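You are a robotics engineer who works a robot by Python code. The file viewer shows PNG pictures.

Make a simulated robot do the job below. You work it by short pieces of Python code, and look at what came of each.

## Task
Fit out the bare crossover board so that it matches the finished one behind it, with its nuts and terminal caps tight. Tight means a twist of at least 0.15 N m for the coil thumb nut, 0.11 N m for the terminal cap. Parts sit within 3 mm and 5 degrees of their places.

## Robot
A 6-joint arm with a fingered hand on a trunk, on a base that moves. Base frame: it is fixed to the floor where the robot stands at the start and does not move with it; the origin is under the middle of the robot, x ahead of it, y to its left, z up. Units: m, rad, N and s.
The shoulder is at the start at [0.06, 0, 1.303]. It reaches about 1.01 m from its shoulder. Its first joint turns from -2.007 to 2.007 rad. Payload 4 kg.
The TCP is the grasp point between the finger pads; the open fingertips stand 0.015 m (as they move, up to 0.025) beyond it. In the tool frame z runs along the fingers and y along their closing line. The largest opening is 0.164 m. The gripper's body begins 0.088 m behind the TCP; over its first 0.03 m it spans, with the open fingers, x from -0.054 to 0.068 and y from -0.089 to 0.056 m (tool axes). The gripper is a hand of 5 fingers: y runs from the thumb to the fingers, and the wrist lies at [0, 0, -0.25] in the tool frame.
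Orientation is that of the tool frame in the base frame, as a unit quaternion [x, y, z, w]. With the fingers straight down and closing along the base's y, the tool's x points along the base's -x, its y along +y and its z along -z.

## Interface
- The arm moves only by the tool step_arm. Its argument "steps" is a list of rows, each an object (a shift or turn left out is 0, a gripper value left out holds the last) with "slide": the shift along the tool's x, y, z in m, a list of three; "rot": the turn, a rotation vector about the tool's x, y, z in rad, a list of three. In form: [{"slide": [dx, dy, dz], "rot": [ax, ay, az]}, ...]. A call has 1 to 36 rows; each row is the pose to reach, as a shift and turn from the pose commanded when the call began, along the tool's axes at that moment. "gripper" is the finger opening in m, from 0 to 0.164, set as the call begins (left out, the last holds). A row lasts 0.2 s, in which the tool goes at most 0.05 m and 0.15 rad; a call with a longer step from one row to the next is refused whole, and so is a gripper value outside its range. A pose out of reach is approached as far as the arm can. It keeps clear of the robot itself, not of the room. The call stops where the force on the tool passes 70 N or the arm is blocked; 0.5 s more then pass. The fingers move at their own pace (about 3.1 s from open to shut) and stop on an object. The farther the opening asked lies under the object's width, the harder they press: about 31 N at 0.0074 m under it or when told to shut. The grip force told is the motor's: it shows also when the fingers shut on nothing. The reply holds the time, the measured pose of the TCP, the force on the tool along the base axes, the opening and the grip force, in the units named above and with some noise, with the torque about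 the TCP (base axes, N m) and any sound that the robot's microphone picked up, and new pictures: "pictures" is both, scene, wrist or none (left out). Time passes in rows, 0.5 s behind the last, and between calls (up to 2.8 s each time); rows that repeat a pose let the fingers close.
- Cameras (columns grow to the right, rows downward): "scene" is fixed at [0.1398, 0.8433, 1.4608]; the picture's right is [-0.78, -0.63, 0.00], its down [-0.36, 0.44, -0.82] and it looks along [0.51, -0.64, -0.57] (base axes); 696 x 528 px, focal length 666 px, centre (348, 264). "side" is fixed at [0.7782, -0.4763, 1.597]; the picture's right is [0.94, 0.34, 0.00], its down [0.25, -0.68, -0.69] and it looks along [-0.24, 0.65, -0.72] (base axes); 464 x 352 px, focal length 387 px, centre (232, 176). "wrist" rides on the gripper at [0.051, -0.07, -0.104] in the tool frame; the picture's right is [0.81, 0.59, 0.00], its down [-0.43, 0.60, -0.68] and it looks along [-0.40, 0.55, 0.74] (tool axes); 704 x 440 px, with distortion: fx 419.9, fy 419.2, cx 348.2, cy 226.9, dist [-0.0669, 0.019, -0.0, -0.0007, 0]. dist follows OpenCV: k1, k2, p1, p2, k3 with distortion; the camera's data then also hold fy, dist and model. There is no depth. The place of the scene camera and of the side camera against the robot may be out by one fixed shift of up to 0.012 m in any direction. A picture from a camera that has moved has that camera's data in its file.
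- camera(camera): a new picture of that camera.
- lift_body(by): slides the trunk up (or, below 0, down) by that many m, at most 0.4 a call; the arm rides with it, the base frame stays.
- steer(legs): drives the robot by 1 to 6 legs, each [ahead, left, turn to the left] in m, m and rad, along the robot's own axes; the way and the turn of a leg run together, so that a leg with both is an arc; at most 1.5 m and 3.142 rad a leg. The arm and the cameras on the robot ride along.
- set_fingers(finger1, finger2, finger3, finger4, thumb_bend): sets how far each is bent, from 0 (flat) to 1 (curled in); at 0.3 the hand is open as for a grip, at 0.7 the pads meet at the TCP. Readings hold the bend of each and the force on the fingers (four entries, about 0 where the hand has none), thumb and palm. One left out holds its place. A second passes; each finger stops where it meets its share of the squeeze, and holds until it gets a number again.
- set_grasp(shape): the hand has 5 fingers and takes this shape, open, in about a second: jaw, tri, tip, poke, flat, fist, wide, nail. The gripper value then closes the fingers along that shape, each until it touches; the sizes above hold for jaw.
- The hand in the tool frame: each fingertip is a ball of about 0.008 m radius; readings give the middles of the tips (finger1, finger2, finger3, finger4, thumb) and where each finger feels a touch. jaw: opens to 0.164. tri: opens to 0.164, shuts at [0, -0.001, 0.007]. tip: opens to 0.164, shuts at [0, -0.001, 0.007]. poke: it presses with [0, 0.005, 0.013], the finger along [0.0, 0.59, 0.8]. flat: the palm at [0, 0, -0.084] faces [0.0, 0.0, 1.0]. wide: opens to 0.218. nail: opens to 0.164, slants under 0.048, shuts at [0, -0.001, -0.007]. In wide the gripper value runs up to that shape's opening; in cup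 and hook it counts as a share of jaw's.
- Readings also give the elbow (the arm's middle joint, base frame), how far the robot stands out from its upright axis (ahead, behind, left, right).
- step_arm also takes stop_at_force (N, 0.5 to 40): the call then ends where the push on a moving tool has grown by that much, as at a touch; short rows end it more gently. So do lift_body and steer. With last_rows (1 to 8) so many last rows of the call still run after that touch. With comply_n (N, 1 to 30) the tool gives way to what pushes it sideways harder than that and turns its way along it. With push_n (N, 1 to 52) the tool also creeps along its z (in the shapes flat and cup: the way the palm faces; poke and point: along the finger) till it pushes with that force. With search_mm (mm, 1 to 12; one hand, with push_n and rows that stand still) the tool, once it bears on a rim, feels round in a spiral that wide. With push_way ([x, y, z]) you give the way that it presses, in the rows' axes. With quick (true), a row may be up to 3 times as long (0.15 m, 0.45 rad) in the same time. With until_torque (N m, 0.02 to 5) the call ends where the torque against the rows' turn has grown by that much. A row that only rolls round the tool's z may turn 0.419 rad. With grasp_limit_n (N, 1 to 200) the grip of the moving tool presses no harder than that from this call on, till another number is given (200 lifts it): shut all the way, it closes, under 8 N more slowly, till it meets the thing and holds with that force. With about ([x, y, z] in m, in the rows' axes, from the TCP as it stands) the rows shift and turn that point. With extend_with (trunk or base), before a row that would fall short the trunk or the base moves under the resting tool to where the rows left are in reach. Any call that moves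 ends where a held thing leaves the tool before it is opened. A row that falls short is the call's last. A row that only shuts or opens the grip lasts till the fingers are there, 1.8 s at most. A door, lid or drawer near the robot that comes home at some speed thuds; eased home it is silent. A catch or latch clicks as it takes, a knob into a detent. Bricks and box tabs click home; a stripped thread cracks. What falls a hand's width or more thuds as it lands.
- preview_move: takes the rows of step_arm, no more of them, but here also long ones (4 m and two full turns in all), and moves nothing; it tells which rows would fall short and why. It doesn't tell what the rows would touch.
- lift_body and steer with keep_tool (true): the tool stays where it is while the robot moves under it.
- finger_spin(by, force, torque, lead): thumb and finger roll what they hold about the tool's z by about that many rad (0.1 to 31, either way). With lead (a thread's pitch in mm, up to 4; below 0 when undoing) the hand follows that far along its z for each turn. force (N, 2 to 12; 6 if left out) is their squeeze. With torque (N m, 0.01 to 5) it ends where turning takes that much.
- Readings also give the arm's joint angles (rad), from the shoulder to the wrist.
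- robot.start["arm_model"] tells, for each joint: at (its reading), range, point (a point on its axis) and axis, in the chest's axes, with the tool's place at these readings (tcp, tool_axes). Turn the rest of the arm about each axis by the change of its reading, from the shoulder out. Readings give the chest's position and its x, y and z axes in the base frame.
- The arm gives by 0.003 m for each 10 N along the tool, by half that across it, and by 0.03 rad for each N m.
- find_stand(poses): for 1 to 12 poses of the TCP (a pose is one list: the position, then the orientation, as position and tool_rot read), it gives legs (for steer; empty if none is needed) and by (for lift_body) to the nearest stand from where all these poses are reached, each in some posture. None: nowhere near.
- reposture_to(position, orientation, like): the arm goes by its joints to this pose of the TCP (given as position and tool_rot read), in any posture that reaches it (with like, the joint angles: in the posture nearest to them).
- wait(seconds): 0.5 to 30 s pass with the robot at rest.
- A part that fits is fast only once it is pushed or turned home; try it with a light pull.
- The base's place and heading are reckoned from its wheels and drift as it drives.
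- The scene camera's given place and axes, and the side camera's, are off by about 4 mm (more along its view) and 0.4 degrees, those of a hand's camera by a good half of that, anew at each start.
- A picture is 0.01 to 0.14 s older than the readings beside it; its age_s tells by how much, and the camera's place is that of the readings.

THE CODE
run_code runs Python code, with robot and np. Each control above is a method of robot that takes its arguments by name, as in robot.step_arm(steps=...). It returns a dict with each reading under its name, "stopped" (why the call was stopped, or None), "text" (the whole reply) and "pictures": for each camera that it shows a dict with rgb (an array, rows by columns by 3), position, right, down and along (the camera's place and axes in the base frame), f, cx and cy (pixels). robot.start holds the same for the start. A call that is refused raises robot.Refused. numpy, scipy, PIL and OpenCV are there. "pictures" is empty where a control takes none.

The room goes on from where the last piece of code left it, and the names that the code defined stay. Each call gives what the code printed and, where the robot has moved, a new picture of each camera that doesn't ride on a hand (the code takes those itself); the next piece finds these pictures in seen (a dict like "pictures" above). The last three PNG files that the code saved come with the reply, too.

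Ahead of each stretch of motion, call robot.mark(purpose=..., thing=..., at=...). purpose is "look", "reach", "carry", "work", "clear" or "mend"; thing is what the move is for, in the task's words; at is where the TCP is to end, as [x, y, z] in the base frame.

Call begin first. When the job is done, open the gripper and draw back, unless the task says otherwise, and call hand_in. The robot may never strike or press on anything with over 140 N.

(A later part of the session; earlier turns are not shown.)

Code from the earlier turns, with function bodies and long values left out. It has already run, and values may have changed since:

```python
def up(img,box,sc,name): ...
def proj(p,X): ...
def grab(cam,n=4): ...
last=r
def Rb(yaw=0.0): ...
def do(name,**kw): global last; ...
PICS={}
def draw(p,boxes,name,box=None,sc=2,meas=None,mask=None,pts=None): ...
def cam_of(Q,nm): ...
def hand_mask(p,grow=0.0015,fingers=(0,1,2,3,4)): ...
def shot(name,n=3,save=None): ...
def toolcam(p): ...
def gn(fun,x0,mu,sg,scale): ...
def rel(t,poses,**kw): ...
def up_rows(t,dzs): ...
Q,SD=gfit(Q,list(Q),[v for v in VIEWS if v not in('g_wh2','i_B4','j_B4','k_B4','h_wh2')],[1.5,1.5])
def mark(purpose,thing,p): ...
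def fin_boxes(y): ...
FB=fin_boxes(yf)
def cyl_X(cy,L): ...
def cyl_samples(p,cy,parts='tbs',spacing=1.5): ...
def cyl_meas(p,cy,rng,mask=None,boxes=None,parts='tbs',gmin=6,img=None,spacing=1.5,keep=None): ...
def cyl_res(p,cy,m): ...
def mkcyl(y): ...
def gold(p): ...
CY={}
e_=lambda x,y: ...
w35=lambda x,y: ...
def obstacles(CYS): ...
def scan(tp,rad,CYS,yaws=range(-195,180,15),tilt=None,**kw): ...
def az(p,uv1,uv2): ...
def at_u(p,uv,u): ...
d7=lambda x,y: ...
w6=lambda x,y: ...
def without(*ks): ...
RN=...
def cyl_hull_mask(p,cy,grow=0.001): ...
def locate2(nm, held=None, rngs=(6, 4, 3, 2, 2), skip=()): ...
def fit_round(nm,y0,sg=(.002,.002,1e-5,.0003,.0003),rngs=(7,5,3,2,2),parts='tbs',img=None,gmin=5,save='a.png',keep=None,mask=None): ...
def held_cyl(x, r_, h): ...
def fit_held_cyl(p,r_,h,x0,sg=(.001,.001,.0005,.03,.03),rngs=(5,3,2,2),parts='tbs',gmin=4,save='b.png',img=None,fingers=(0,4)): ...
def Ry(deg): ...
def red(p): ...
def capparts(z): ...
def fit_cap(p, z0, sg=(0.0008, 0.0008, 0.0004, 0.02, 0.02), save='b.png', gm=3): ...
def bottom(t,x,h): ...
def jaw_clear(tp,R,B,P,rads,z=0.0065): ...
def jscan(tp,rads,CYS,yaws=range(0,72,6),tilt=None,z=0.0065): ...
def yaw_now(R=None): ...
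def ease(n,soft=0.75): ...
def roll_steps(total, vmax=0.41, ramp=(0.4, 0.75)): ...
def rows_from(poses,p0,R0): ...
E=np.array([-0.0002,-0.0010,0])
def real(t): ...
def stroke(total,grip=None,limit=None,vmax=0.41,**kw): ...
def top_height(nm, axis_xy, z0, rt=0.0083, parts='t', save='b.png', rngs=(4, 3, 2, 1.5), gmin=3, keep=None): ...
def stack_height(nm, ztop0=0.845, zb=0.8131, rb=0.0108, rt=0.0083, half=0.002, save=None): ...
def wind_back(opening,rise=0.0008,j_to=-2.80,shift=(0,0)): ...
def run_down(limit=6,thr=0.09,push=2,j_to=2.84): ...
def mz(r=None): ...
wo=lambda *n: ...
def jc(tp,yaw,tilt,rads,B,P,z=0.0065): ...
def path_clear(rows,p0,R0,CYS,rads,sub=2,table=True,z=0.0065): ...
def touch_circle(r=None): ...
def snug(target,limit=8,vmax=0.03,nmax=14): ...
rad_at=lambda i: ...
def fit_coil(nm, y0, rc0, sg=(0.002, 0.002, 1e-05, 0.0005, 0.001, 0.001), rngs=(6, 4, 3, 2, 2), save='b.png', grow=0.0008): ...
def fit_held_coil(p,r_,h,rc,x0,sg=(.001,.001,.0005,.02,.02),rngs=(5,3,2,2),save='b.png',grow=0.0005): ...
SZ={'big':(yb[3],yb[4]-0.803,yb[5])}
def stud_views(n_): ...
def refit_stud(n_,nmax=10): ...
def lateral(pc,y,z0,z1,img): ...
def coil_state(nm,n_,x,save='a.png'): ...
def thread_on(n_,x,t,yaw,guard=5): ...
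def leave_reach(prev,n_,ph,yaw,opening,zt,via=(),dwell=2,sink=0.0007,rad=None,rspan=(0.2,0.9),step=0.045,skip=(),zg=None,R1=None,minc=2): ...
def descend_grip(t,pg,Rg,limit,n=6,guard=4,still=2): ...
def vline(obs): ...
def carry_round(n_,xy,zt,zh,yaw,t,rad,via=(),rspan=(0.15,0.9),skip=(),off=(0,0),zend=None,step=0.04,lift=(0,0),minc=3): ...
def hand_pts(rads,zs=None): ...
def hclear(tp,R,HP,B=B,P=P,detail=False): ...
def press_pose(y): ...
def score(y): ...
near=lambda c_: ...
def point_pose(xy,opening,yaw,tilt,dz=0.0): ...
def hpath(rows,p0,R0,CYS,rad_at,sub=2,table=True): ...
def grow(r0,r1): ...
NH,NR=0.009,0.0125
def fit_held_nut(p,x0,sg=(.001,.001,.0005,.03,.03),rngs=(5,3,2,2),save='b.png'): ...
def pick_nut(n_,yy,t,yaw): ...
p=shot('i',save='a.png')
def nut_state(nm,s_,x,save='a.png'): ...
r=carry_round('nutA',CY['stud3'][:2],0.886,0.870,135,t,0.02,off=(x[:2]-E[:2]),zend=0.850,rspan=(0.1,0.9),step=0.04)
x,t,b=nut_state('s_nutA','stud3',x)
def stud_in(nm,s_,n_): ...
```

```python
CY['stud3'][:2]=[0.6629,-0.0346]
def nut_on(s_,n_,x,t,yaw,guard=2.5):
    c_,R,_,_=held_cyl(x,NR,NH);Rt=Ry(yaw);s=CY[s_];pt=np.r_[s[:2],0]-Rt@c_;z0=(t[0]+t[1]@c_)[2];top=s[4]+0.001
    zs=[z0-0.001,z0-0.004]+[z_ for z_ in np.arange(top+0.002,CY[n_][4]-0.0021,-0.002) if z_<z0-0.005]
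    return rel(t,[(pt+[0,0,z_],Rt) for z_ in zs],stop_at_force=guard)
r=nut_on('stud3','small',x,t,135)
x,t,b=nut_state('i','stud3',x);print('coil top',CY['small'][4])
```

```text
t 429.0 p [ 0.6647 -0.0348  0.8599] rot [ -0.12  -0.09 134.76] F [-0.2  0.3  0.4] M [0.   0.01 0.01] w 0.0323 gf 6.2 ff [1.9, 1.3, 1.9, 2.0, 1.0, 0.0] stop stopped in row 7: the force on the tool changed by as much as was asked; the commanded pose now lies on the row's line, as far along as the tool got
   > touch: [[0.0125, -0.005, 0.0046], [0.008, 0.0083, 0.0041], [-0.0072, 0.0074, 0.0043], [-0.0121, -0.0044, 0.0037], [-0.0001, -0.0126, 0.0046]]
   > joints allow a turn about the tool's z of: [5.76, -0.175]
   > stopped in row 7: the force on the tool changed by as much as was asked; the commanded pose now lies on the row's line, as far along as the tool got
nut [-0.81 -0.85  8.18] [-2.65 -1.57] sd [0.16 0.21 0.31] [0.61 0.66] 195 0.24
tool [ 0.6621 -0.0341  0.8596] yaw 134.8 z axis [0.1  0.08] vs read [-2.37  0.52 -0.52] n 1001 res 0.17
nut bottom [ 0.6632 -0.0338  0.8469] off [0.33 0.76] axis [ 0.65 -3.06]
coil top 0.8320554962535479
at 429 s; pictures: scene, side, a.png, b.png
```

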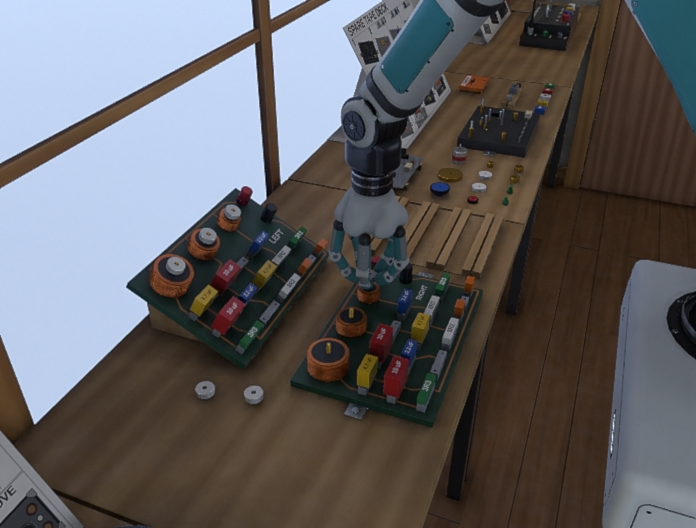

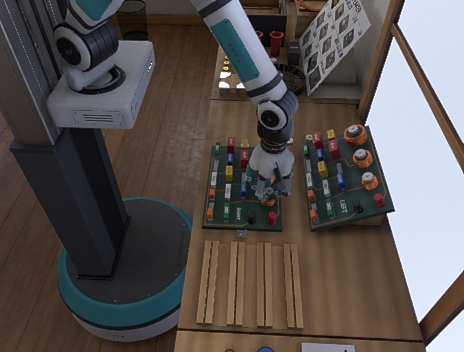

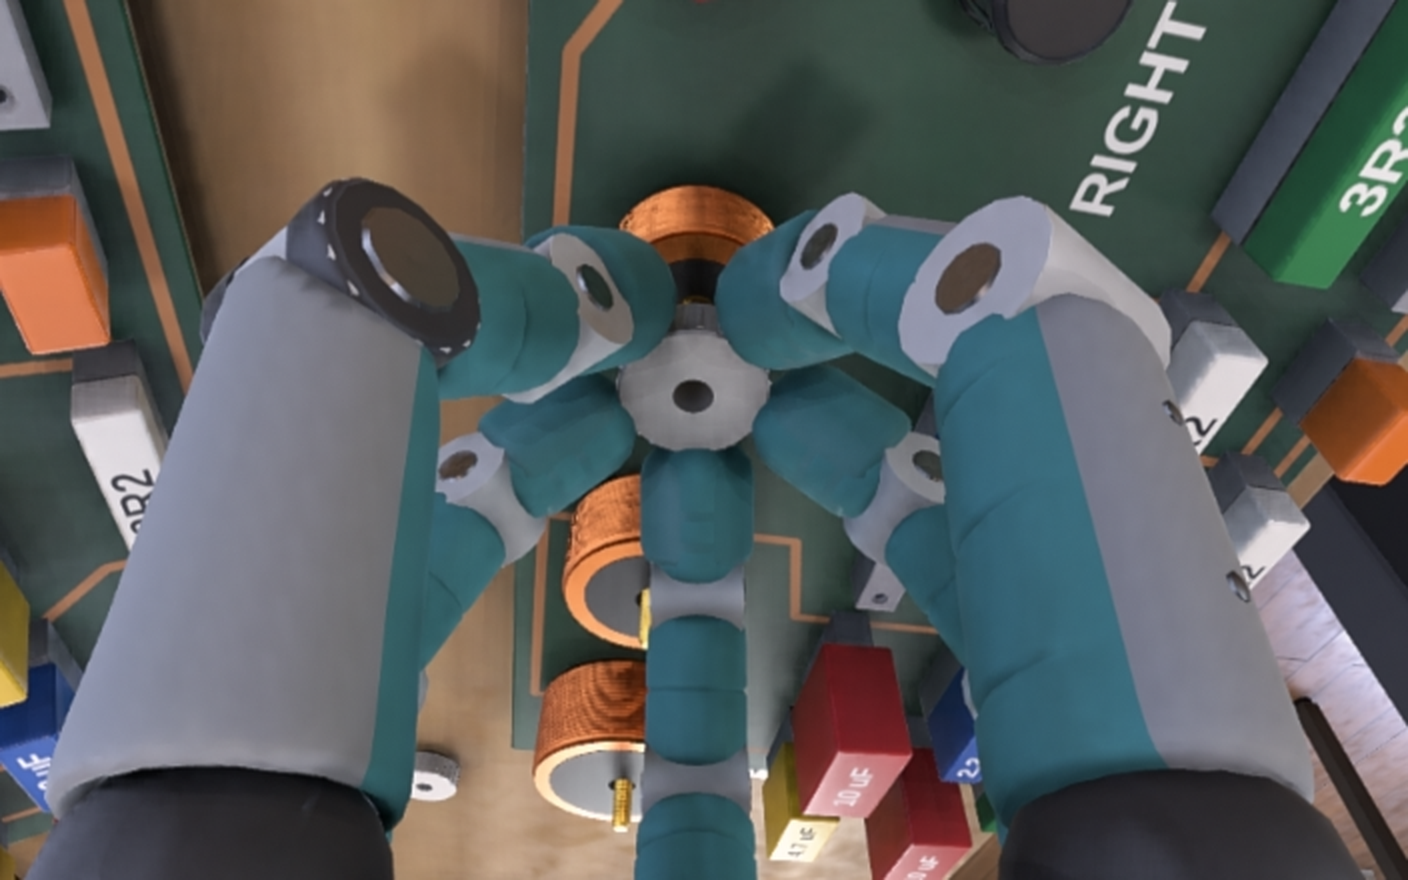

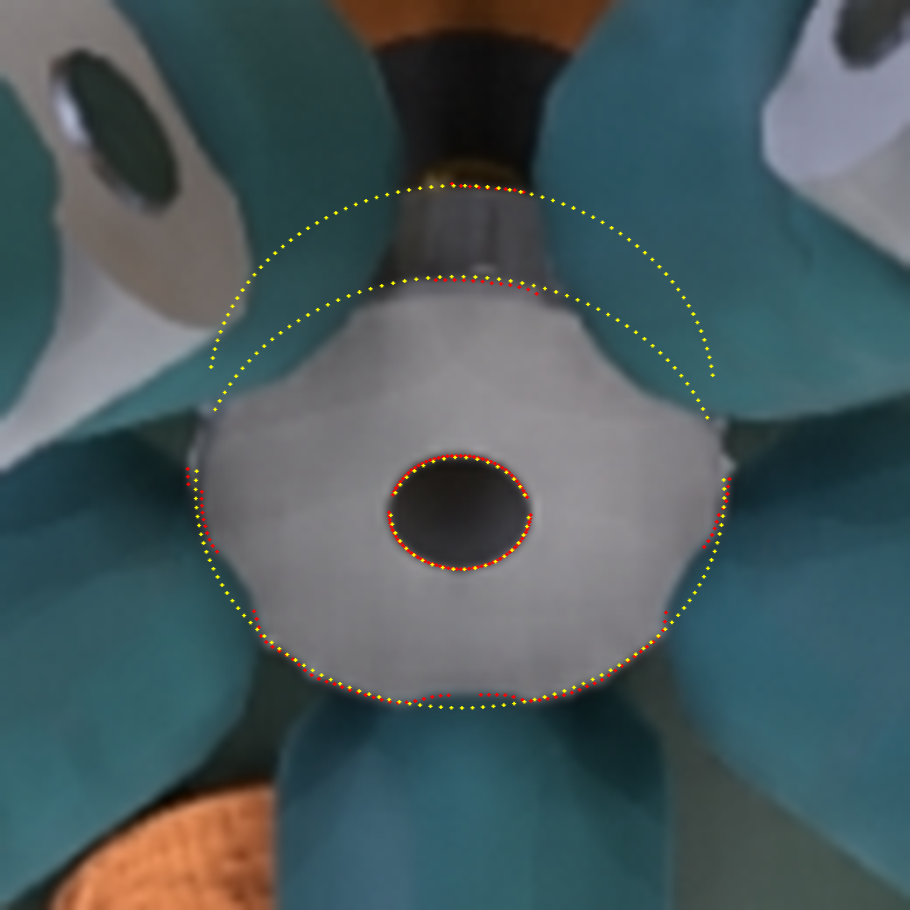

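```python
g=grab('scene',10);up(g['rgb'],(145,195,255,305),9,'a.png');up(g['rgb'],(300,255,400,385),8,'b.png')
g2=grab('side',10);up(g2['rgb'],(330,115,400,205),11,'c.png')
```

```text
at 429 s; pictures: a.png, b.png, c.png
```

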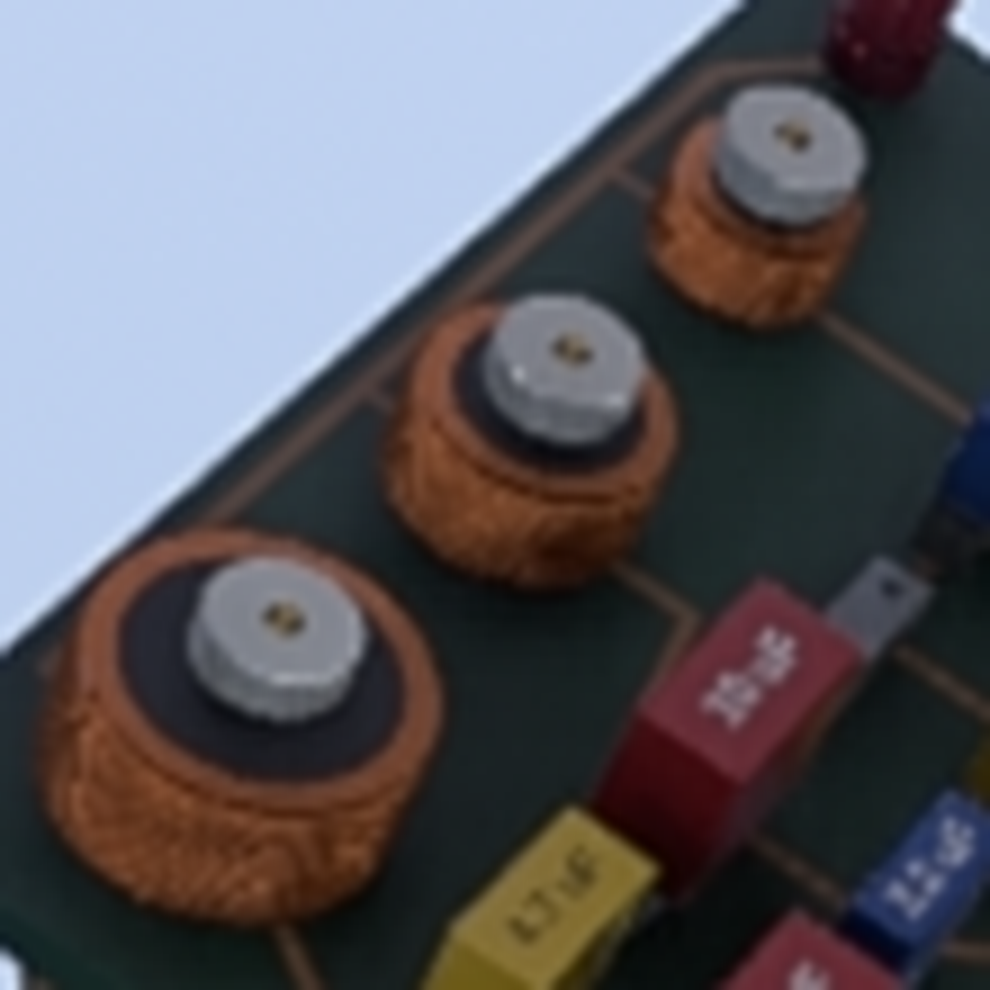

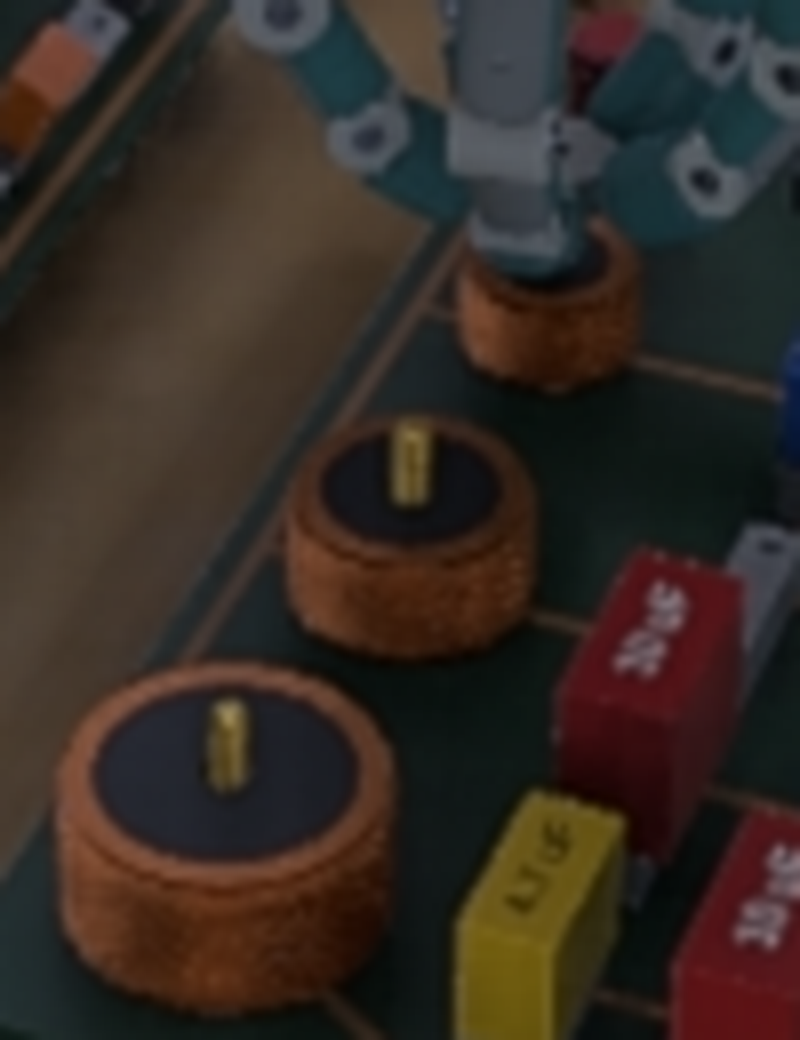

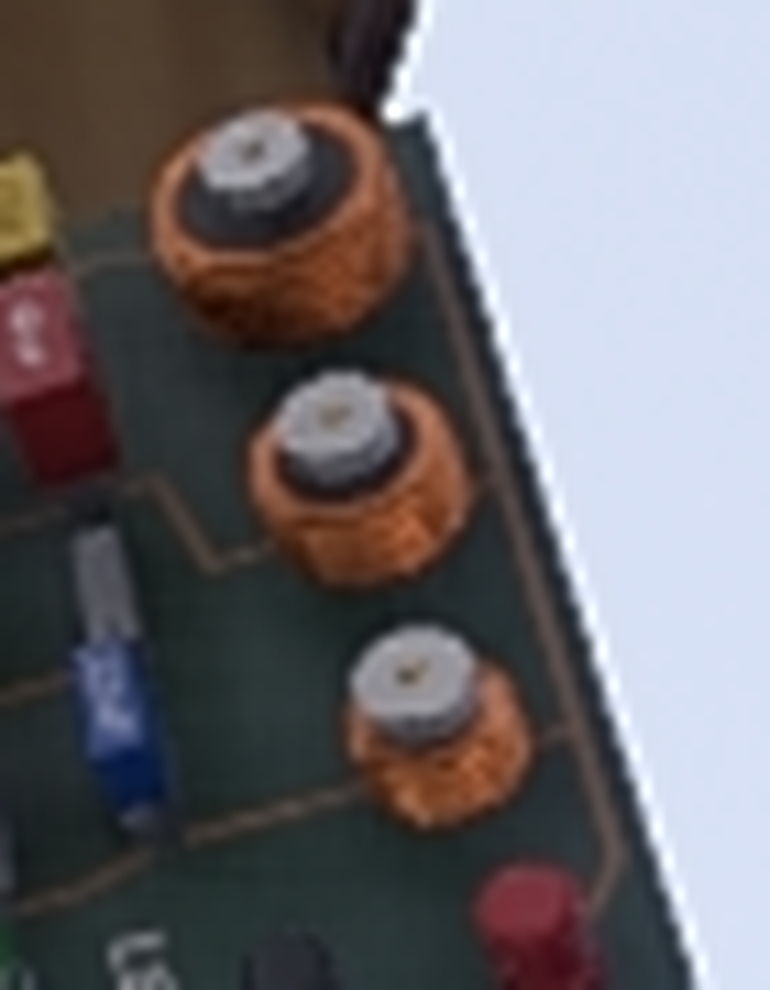

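```python
pcs=dict(cam_of(Q,'s0'));pcs['rgb']=g['rgb'];pcs.pop('fimg',None);pd_=dict(cam_of(Q,'d0'));pd_['rgb']=g2['rgb'];pd_.pop('fimg',None)
cF,RF,hF=FB['fboard'];print(cF,hF,RF[:,2])
for n_,du,v_ in (('big',0.0615,0.106),('mid',0.063,0.016),('small',0.065,-0.064)):
    r_,h_,rc=SZ[n_]
    def mk(y):  # du,v,coil top,nut top, board offset
        o=cF+RF@np.array([y[0],y[1],hF[2]+y[4]]);n=RF[:,2]
        return [(o,RF,r_,y[2]-0.001),(o+n*(y[2]-0.002),RF,rc,0.002),(o+n*(y[3]-0.009),RF,0.0125,0.0085),(o+n*(y[3]-0.002),RF,0.003,0.002)]
    y=np.array([du,v_,h_,h_+0.013,0]);mu=y.copy()
    for rng in(4,3,2,1.5,1.2):
        cy=mk(y);ms=[]
        for pc in(pcs,pd_):
            nm_=cyl_hull_mask(pc,cy[2],0.0015)
            for i,parts,mask in((0,'fbs',nm_),(1,'t',nm_),(2,'fs',None)):
                m=cyl_meas(pc,cy[i],rng,mask,None,parts,8,None,0.7)
                if m is not None: ms.append((pc,i,m))
        y,sd,res=gn(lambda z:np.concatenate([cyl_res(pc,mk(z)[i],m) for pc,i,m in ms]),y,mu,np.array([.004,.004,.001,.005,.002]),0.35*rng)
    print(n_,np.round(y*1000,1),'nut top over coil top',round((y[3]-y[2])*1000,1),np.round(sd*1000,2),np.median(np.abs(res)))
    if n_=='mid':
        for pc,f_,hw in((pcs,'a.png',26),(pd_,'b.png',20)):
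            uv=proj(pc,[cy[1][0]])[0];draw(pc,{},f_,box=(uv[0]-hw,uv[1]-hw,uv[0]+hw,uv[1]+hw),sc=440/hw,pts=np.concatenate([cyl_X(c,cyl_samples(pc,c,'tbs',0.6)[0]) for c in mk(y)[:3]]))
```

```text
[0.8549 0.0293 0.8585] [0.1   0.15  0.005] [-0.4613  0.0012  0.8873]
big [ 62.3 104.9  27.9  40.3   2. ] nut top over coil top 12.4 [0.14 0.24 0.37 0.55 0.39] 0.1567603419334608
mid [63.8 15.  22.8 35.1  1.3] nut top over coil top 12.4 [0.16 0.27 0.45 0.55 0.4 ] 0.07401917466880008
small [ 65.5 -65.   18.1  30.5   1.9] nut top over coil top 12.4 [0.21 0.36 0.85 0.59 0.44] 0.10246479313221027
at 429 s; pictures: a.png, b.png
```

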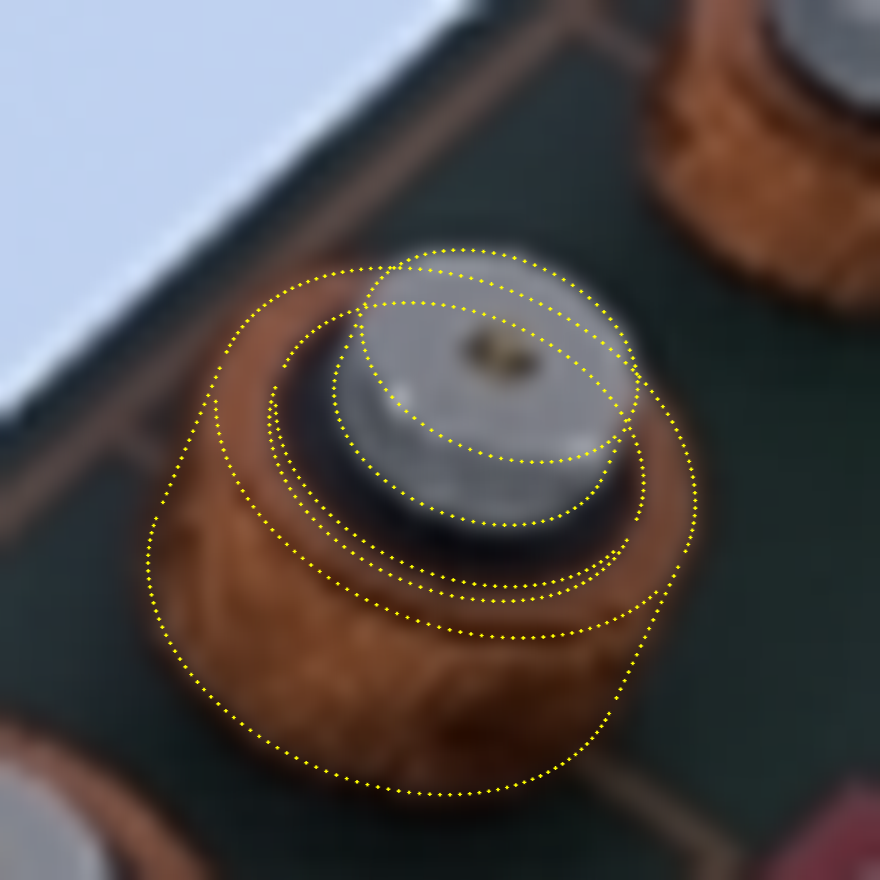

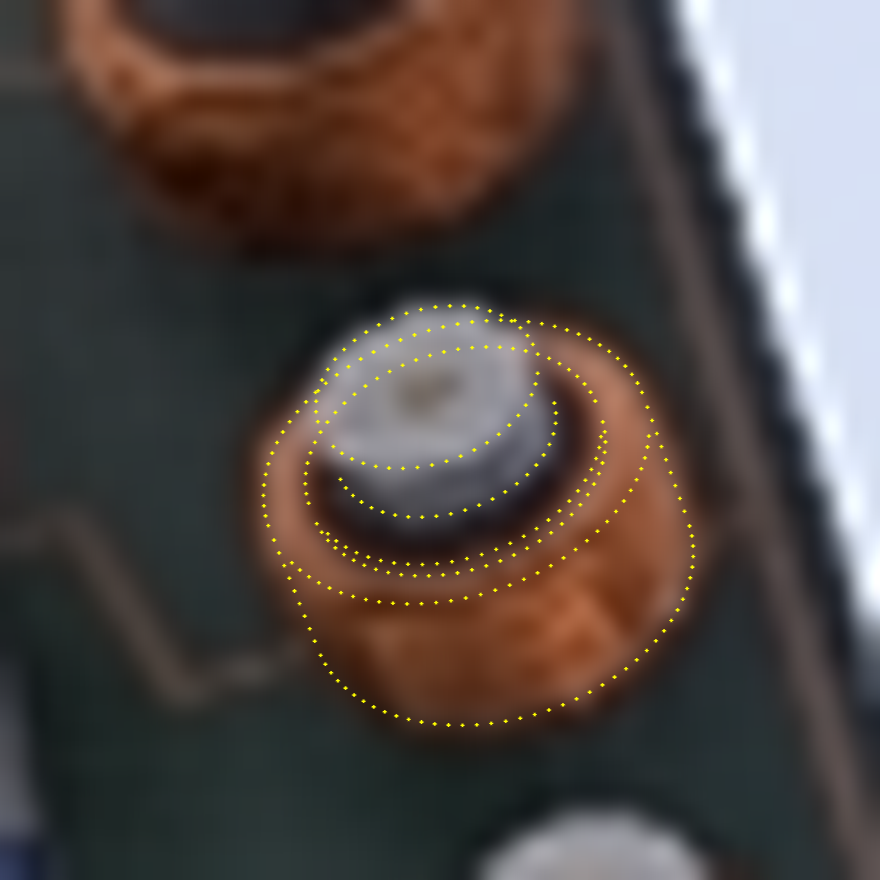

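```python
mark('work',RN['nutA'],[0.6629,-0.0346,0.849])
j0=last['joint angles'][6]
r=do('step_arm',steps=[{'rot':[0,0,0]}]+[{'rot':[0,0,float(a)]} for a in roll_steps(2.84-j0)],push_n=2.5,until_torque=0.09);print('turned',r['joint angles'][6]-j0,r['fingertips'])
x,t,b=nut_state('j','stud3',x)
```

```text
t 433.9 p [ 0.663  -0.0342  0.8477] rot [ -0.46  -0.55 172.48] F [-2.7 -0.7  2.9] M [-0.02 -0.03  0.04] w 0.0337 gf 5.9 ff [2.3, 2.5, 2.2, 2.2, 0.8, 0.1] stop None
   > touch: [[0.0113, -0.0048, 0.0035], [0.0064, 0.0104, 0.0037], [-0.0087, 0.009, 0.0039], [-0.0127, -0.0034, 0.0037], [0.0014, -0.0133, 0.004]]
   > joints allow a turn about the tool's z of: [0.175, -5.76]
turned 5.615 [[0.0172, -0.0051, 0.0041], [0.011, 0.0154, 0.0033], [-0.0104, 0.0147, 0.0036], [-0.0176, -0.0048, 0.0043], [-0.0004, -0.0204, 0.0038]]
nut [-1.17  0.41  7.91] [-1.55 -1.06] sd [0.16 0.21 0.3 ] [0.57 0.65] 196 0.24
tool [ 0.6615 -0.0336  0.8486] yaw 172.5 z axis [0.28 0.32] vs read [-1.4   0.27 -0.01] n 619 res 0.32
nut bottom [ 0.6612 -0.0322  0.8362] off [-1.69  2.36] axis [ 1.11 -1.57]
at 434 s; pictures: scene, side, a.png, b.png
```

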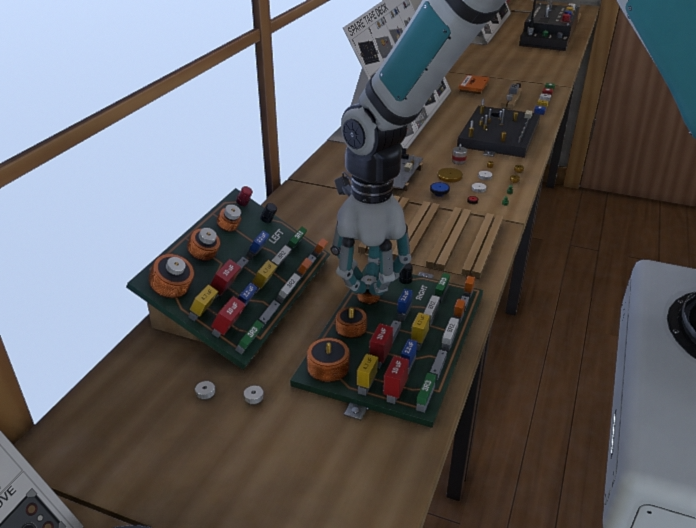

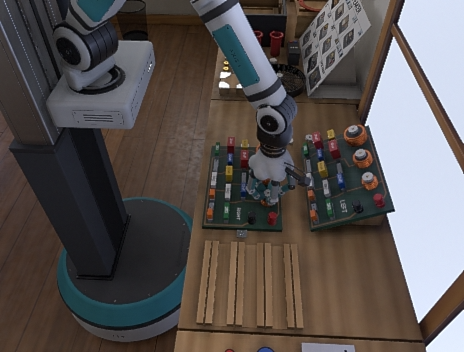

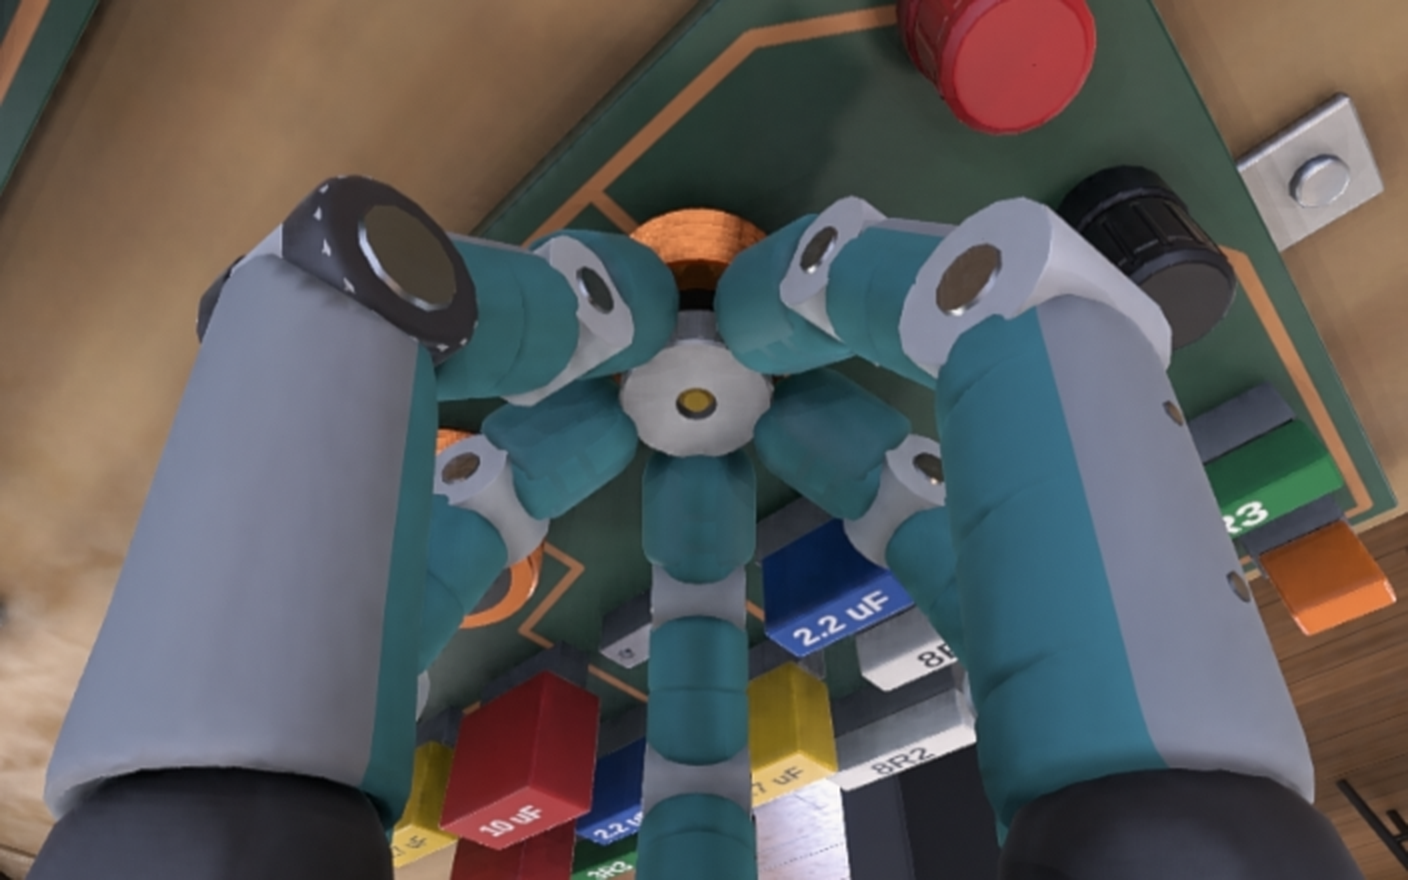

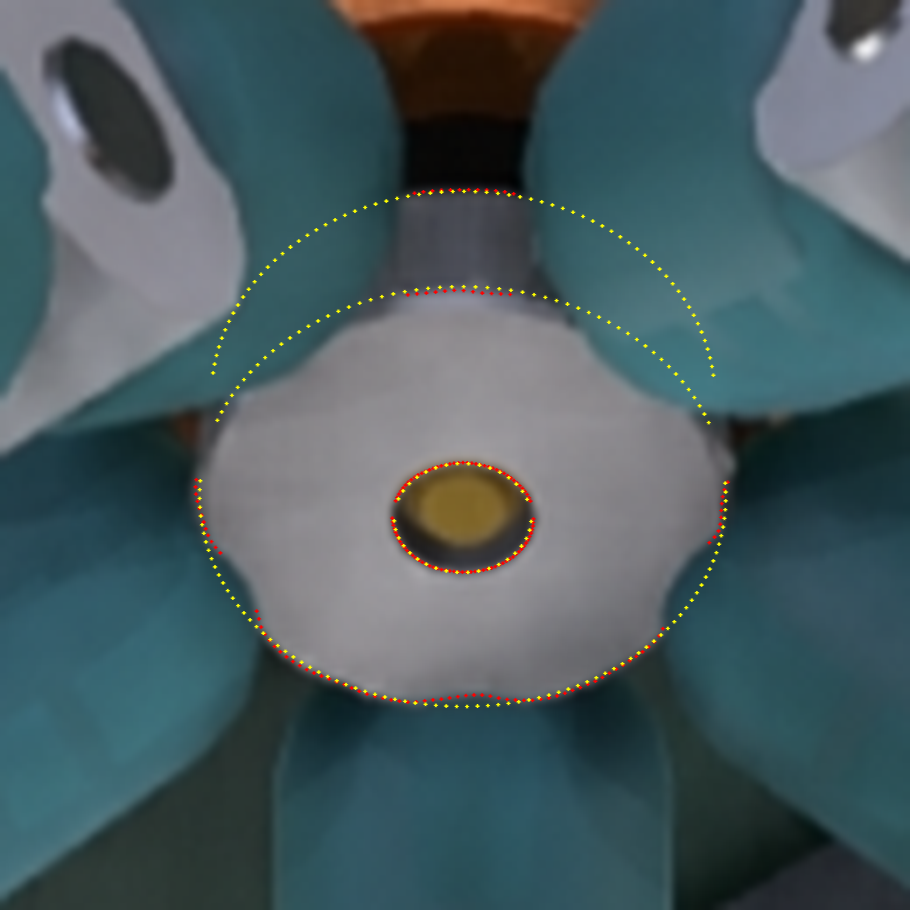

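```python
def hole_fit(nm,y0):
    q=PICS[nm];pc=q['pc'];y=np.array([y0[0],y0[1],0.00325]);mu=y.copy();mk=lambda y:(np.array([y[0],y[1],y0[2]-0.002]),np.eye(3),y[2],0.002)
    for rng in(5,3,2,1.5):
        m=cyl_meas(pc,mk(y),rng,None,None,'t',10,None,0.6)
        y,sd,res=gn(lambda z:cyl_res(pc,mk(z),m),y,mu,np.array([.003,.003,.0003]),0.35*rng)
    X=np.r_[y[:2],y0[2]];d=X-pc['position'];print(nm,np.round(y,5),'slope',np.round(d[:2]/-d[2],2),round(np.median(np.abs(res)),2));return pc['position'],d/np.linalg.norm(d)
L=[hole_fit(nm,[0.7414,0.1479,0.812]) for nm in('h_capK','h_capK2','g_capK','h_nutC','s_mid','k') if nm in PICS and nm!='s_mid']
def meet(L):
    A=sum(np.eye(3)-np.outer(d,d) for o,d in L);b_=sum((np.eye(3)-np.outer(d,d))@o for o,d in L);X=np.linalg.solve(A,b_);return X,[round(np.linalg.norm(np.cross(X-o,d))*1000,2) for o,d in L]
print(meet(L[:4]),meet(L))
g=grab('scene',10);up(g['rgb'],(185,372,275,412),14,'a.png')
up(PICS['g_nutA']['rgb'],(0,110,130,220),8,'b.png');up(PICS['s_nutA']['rgb'],(195,355,245,405),16,'c.png')
```

```text
h_capK [0.7414 0.1478 0.0033] slope [0.44 0.07] 0.04
h_capK2 [0.7413 0.1479 0.0032] slope [0.61 0.13] 0.1
g_capK [0.7413 0.148  0.0033] slope [0.7  0.15] 0.1
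h_nutC [0.7412 0.1479 0.0032] slope [ 0.55 -0.46] 0.04
k [0.7416 0.1484 0.0031] slope [0.44 2.19] 0.09
(array([0.7413, 0.1479, 0.8121]), [np.float64(0.11), np.float64(0.02), np.float64(0.08), np.float64(0.09)]) (array([0.7413, 0.1479, 0.8121]), [np.float64(0.09), np.float64(0.08), np.float64(0.08), np.float64(0.15), np.float64(0.23)])
at 434 s; pictures: a.png, b.png, c.png
```

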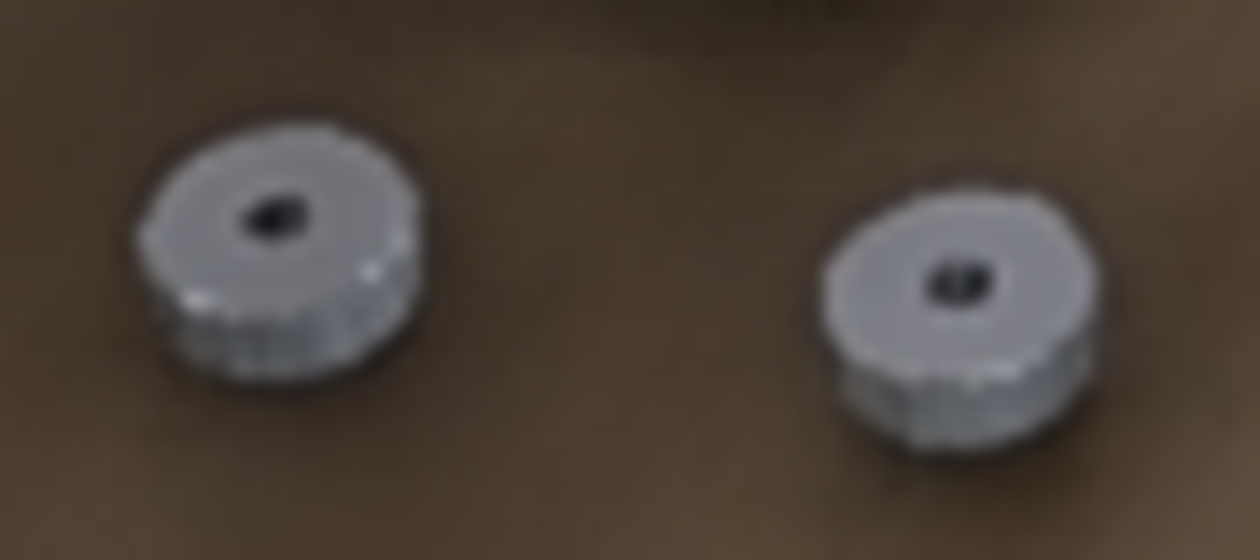

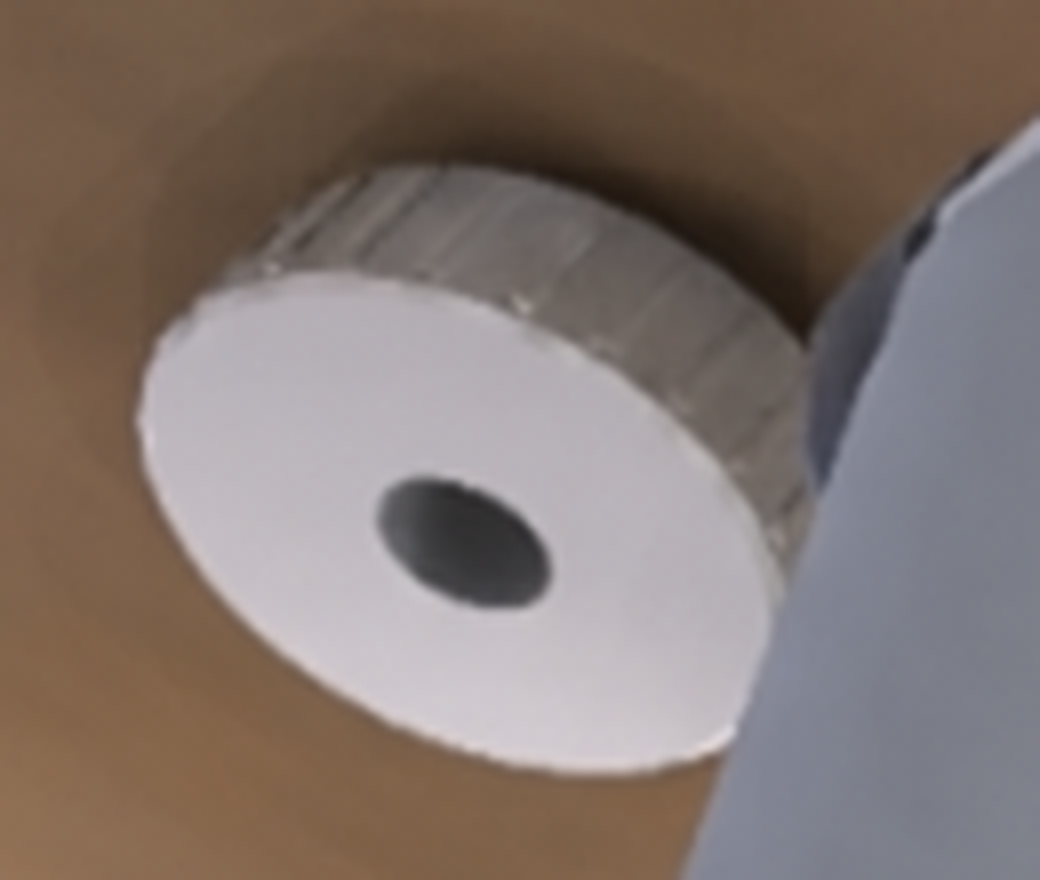

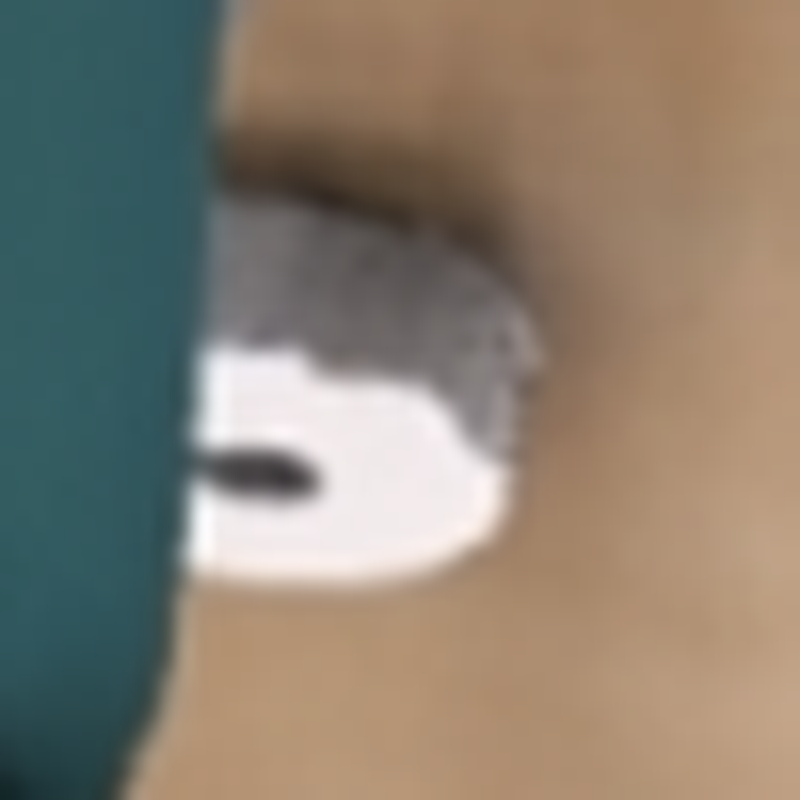

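```python
def nut_height(nm,n_,z0,save='b.png'):
    # nut top over the coil top, from the hole, the rim and the coil's core edge in one picture
    p=PICS[nm];pc=toolcam(p);tz=p['tool'][0][2]-0.0006;Rc=Rb().T;r_,h_,rc=SZ[n_];ct=CY[n_][4];mask=hand_mask(pc,grow=0.0003)
    def mk(y):
        o=lambda z:np.array([y[0],y[1],tz-z])
        return [(o(y[2]-0.002),Rc,0.00325,0.002),(o(y[2]-0.009),Rc,NR,0.0083),(o(ct-0.002),Rc,rc,0.002),(o(ct-h_+0.0003),Rc,r_,h_-0.0013)]
    y=np.r_[E[:2],z0];mu=y.copy()
    for rng in(5,3,2,1.5):
        c=mk(y);nmask=cyl_hull_mask(pc,c[1],0.0008)|mask
        ms=[(0,cyl_meas(pc,c[0],rng,None,None,'n',8,None,0.6)),(1,cyl_meas(pc,c[1],rng,mask,None,'fb',8,None,1.0)),(2,cyl_meas(pc,c[2],rng,nmask,None,'t',6,None,1.0)),(3,cyl_meas(pc,c[3],rng,nmask,None,'b',6,None,1.0))];ms=[m for m in ms if m[1] is not None]
        y,sd,res=gn(lambda z:np.concatenate([cyl_res(pc,mk(z)[i],m) for i,m in ms]),y,mu,np.array([.002,.002,.004]),0.35*rng)
    print('axis off the hand',np.round((y[:2]-E[:2])*1000,2),'nut top',round(y[2],4),'over coil',round((y[2]-ct)*1000,2),'res',round(np.median(np.abs(res)),2),[i for i,m in ms])
    if save:
        c=mk(y);uv=proj(pc,[c[0][0]])[0];draw(pc,{},save,box=(uv[0]-80,uv[1]-115,uv[0]+80,uv[1]+45),sc=6,pts=np.concatenate([cyl_X(a,cyl_samples(pc,a,b_,1.5)[0]) for a,b_ in zip(c,('t','fb','t','b'))]),meas={i:m for i,m in ms})
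    return y
wind_back(0.035,rise=0.0025);print(last['fingertips'])
p=shot('m0',save='a.png');yn=nut_height('m0','small',0.848)
```

```text
t 438.1 p [ 0.6642 -0.0327  0.8513] rot [  0.17  -0.24 135.84] F [-1.3  0.8 -0.3] M [ 0.01  0.01 -0.02] w 0.0339 gf 0.0 ff [0.2, 1.7, 0.5, 0.4, 0.4, 0.0] stop None
   > touch: [-, [0.0068, 0.0102, 0.0037], [-0.0069, 0.0099, 0.0034], -, [-0.0009, -0.0135, 0.004]]
   > joints allow a turn about the tool's z of: [5.76, -0.175]
[[0.0191, -0.0059, 0.0041], [0.0109, 0.016, 0.0049], [-0.0109, 0.016, 0.0038], [-0.0189, -0.0054, 0.0039], [-0.0004, -0.0204, 0.0038]]
axis off the hand [ 0.6  -0.44] nut top 0.848 over coil 15.97 res 0.2 [0, 1, 2, 3]
at 438 s; pictures: scene, side, a.png, b.png
```

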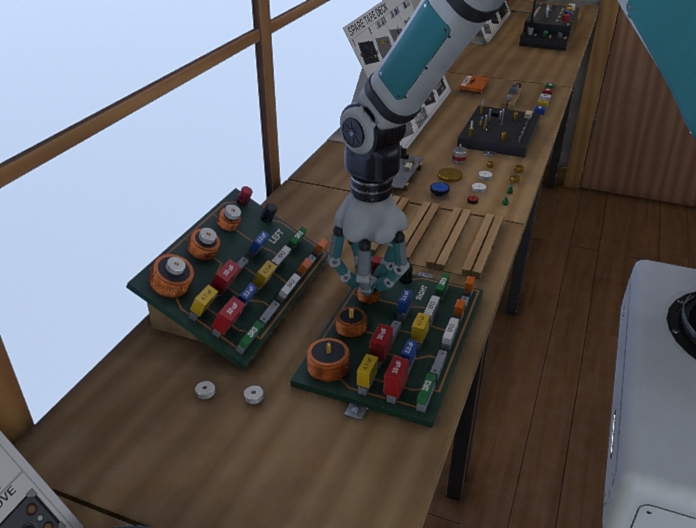

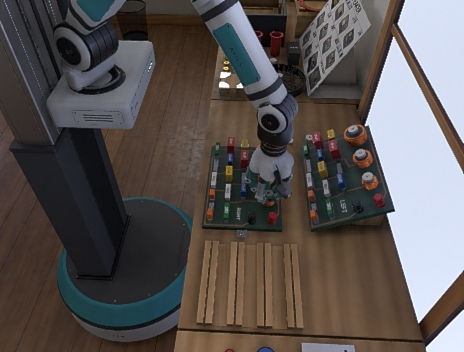

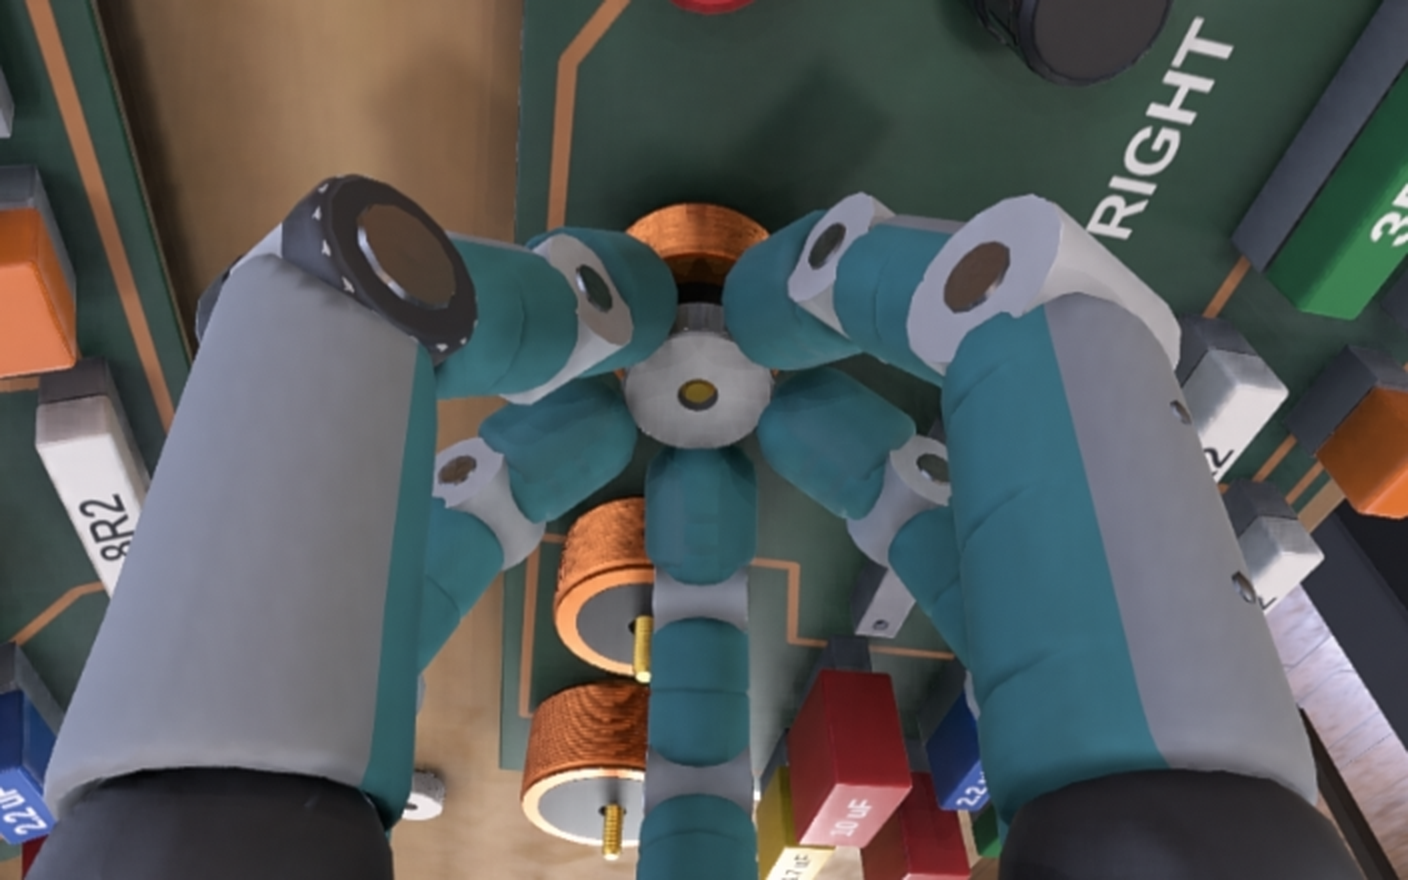

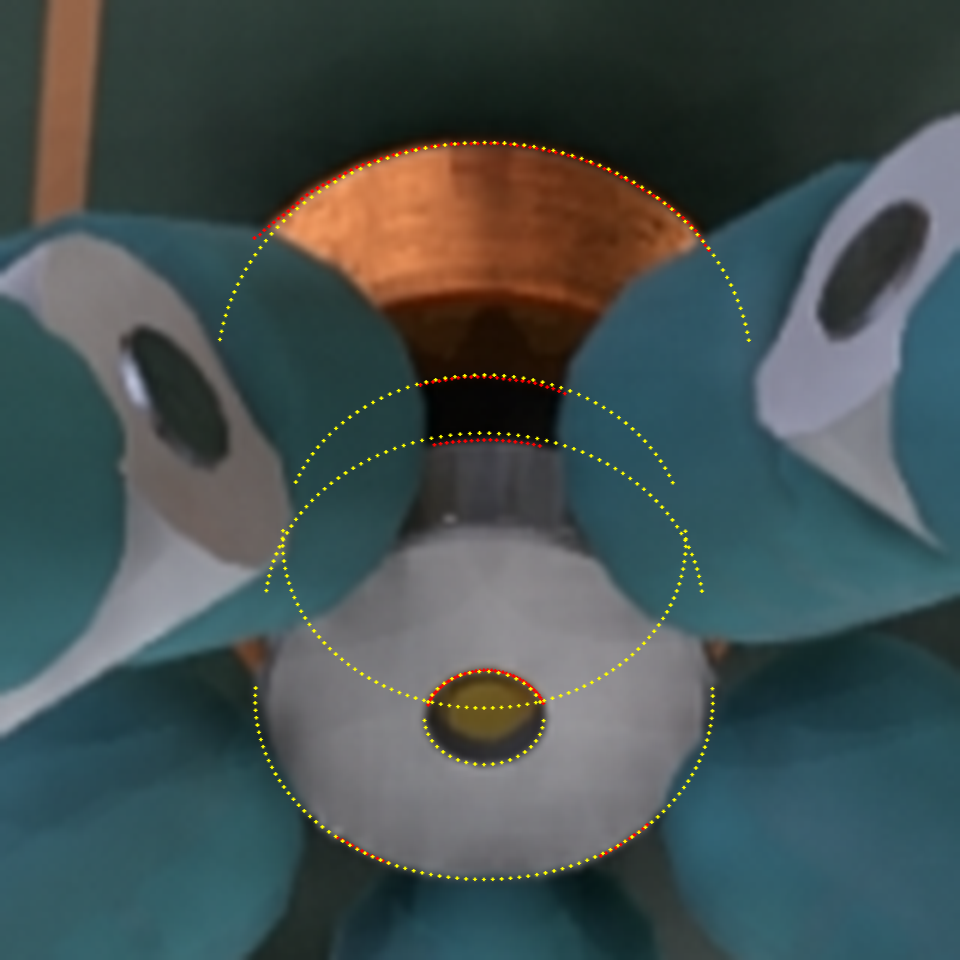

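```python
r=do('step_arm',steps=[{'slide':[0,0,0]}],gripper=0.046);print(r['bend'],r['fingertips'])
p=shot('m0',save='a.png');yn=nut_height('m0','small',0.848)
```

```text
t 439.1 p [ 0.664  -0.0337  0.8502] rot [ -0.12  -0.09 135.43] F [ 0.1  0.1 -0.4] M [0.01 0.03 0.02] w 0.0459 gf 0.0 ff [0.0, 0.1, 0.0, 0.0, 0.0, 0.1] stop None
   > mean force: [-0.62, -0.17, 0.16]
   > joints allow a turn about the tool's z of: [5.76, -0.175]
[0.59, 0.59, 0.59, 0.59, 0.59] [[0.0286, -0.0099, 0.0072], [0.018, 0.0241, 0.0064], [-0.018, 0.025, 0.0061], [-0.0291, -0.0085, 0.0057], [0.0004, -0.0314, 0.0067]]
axis off the hand [0.68 0.36] nut top 0.848 over coil 15.99 res 0.28 [0, 1, 2, 3]
at 439 s; pictures: scene, side, a.png, b.png
```

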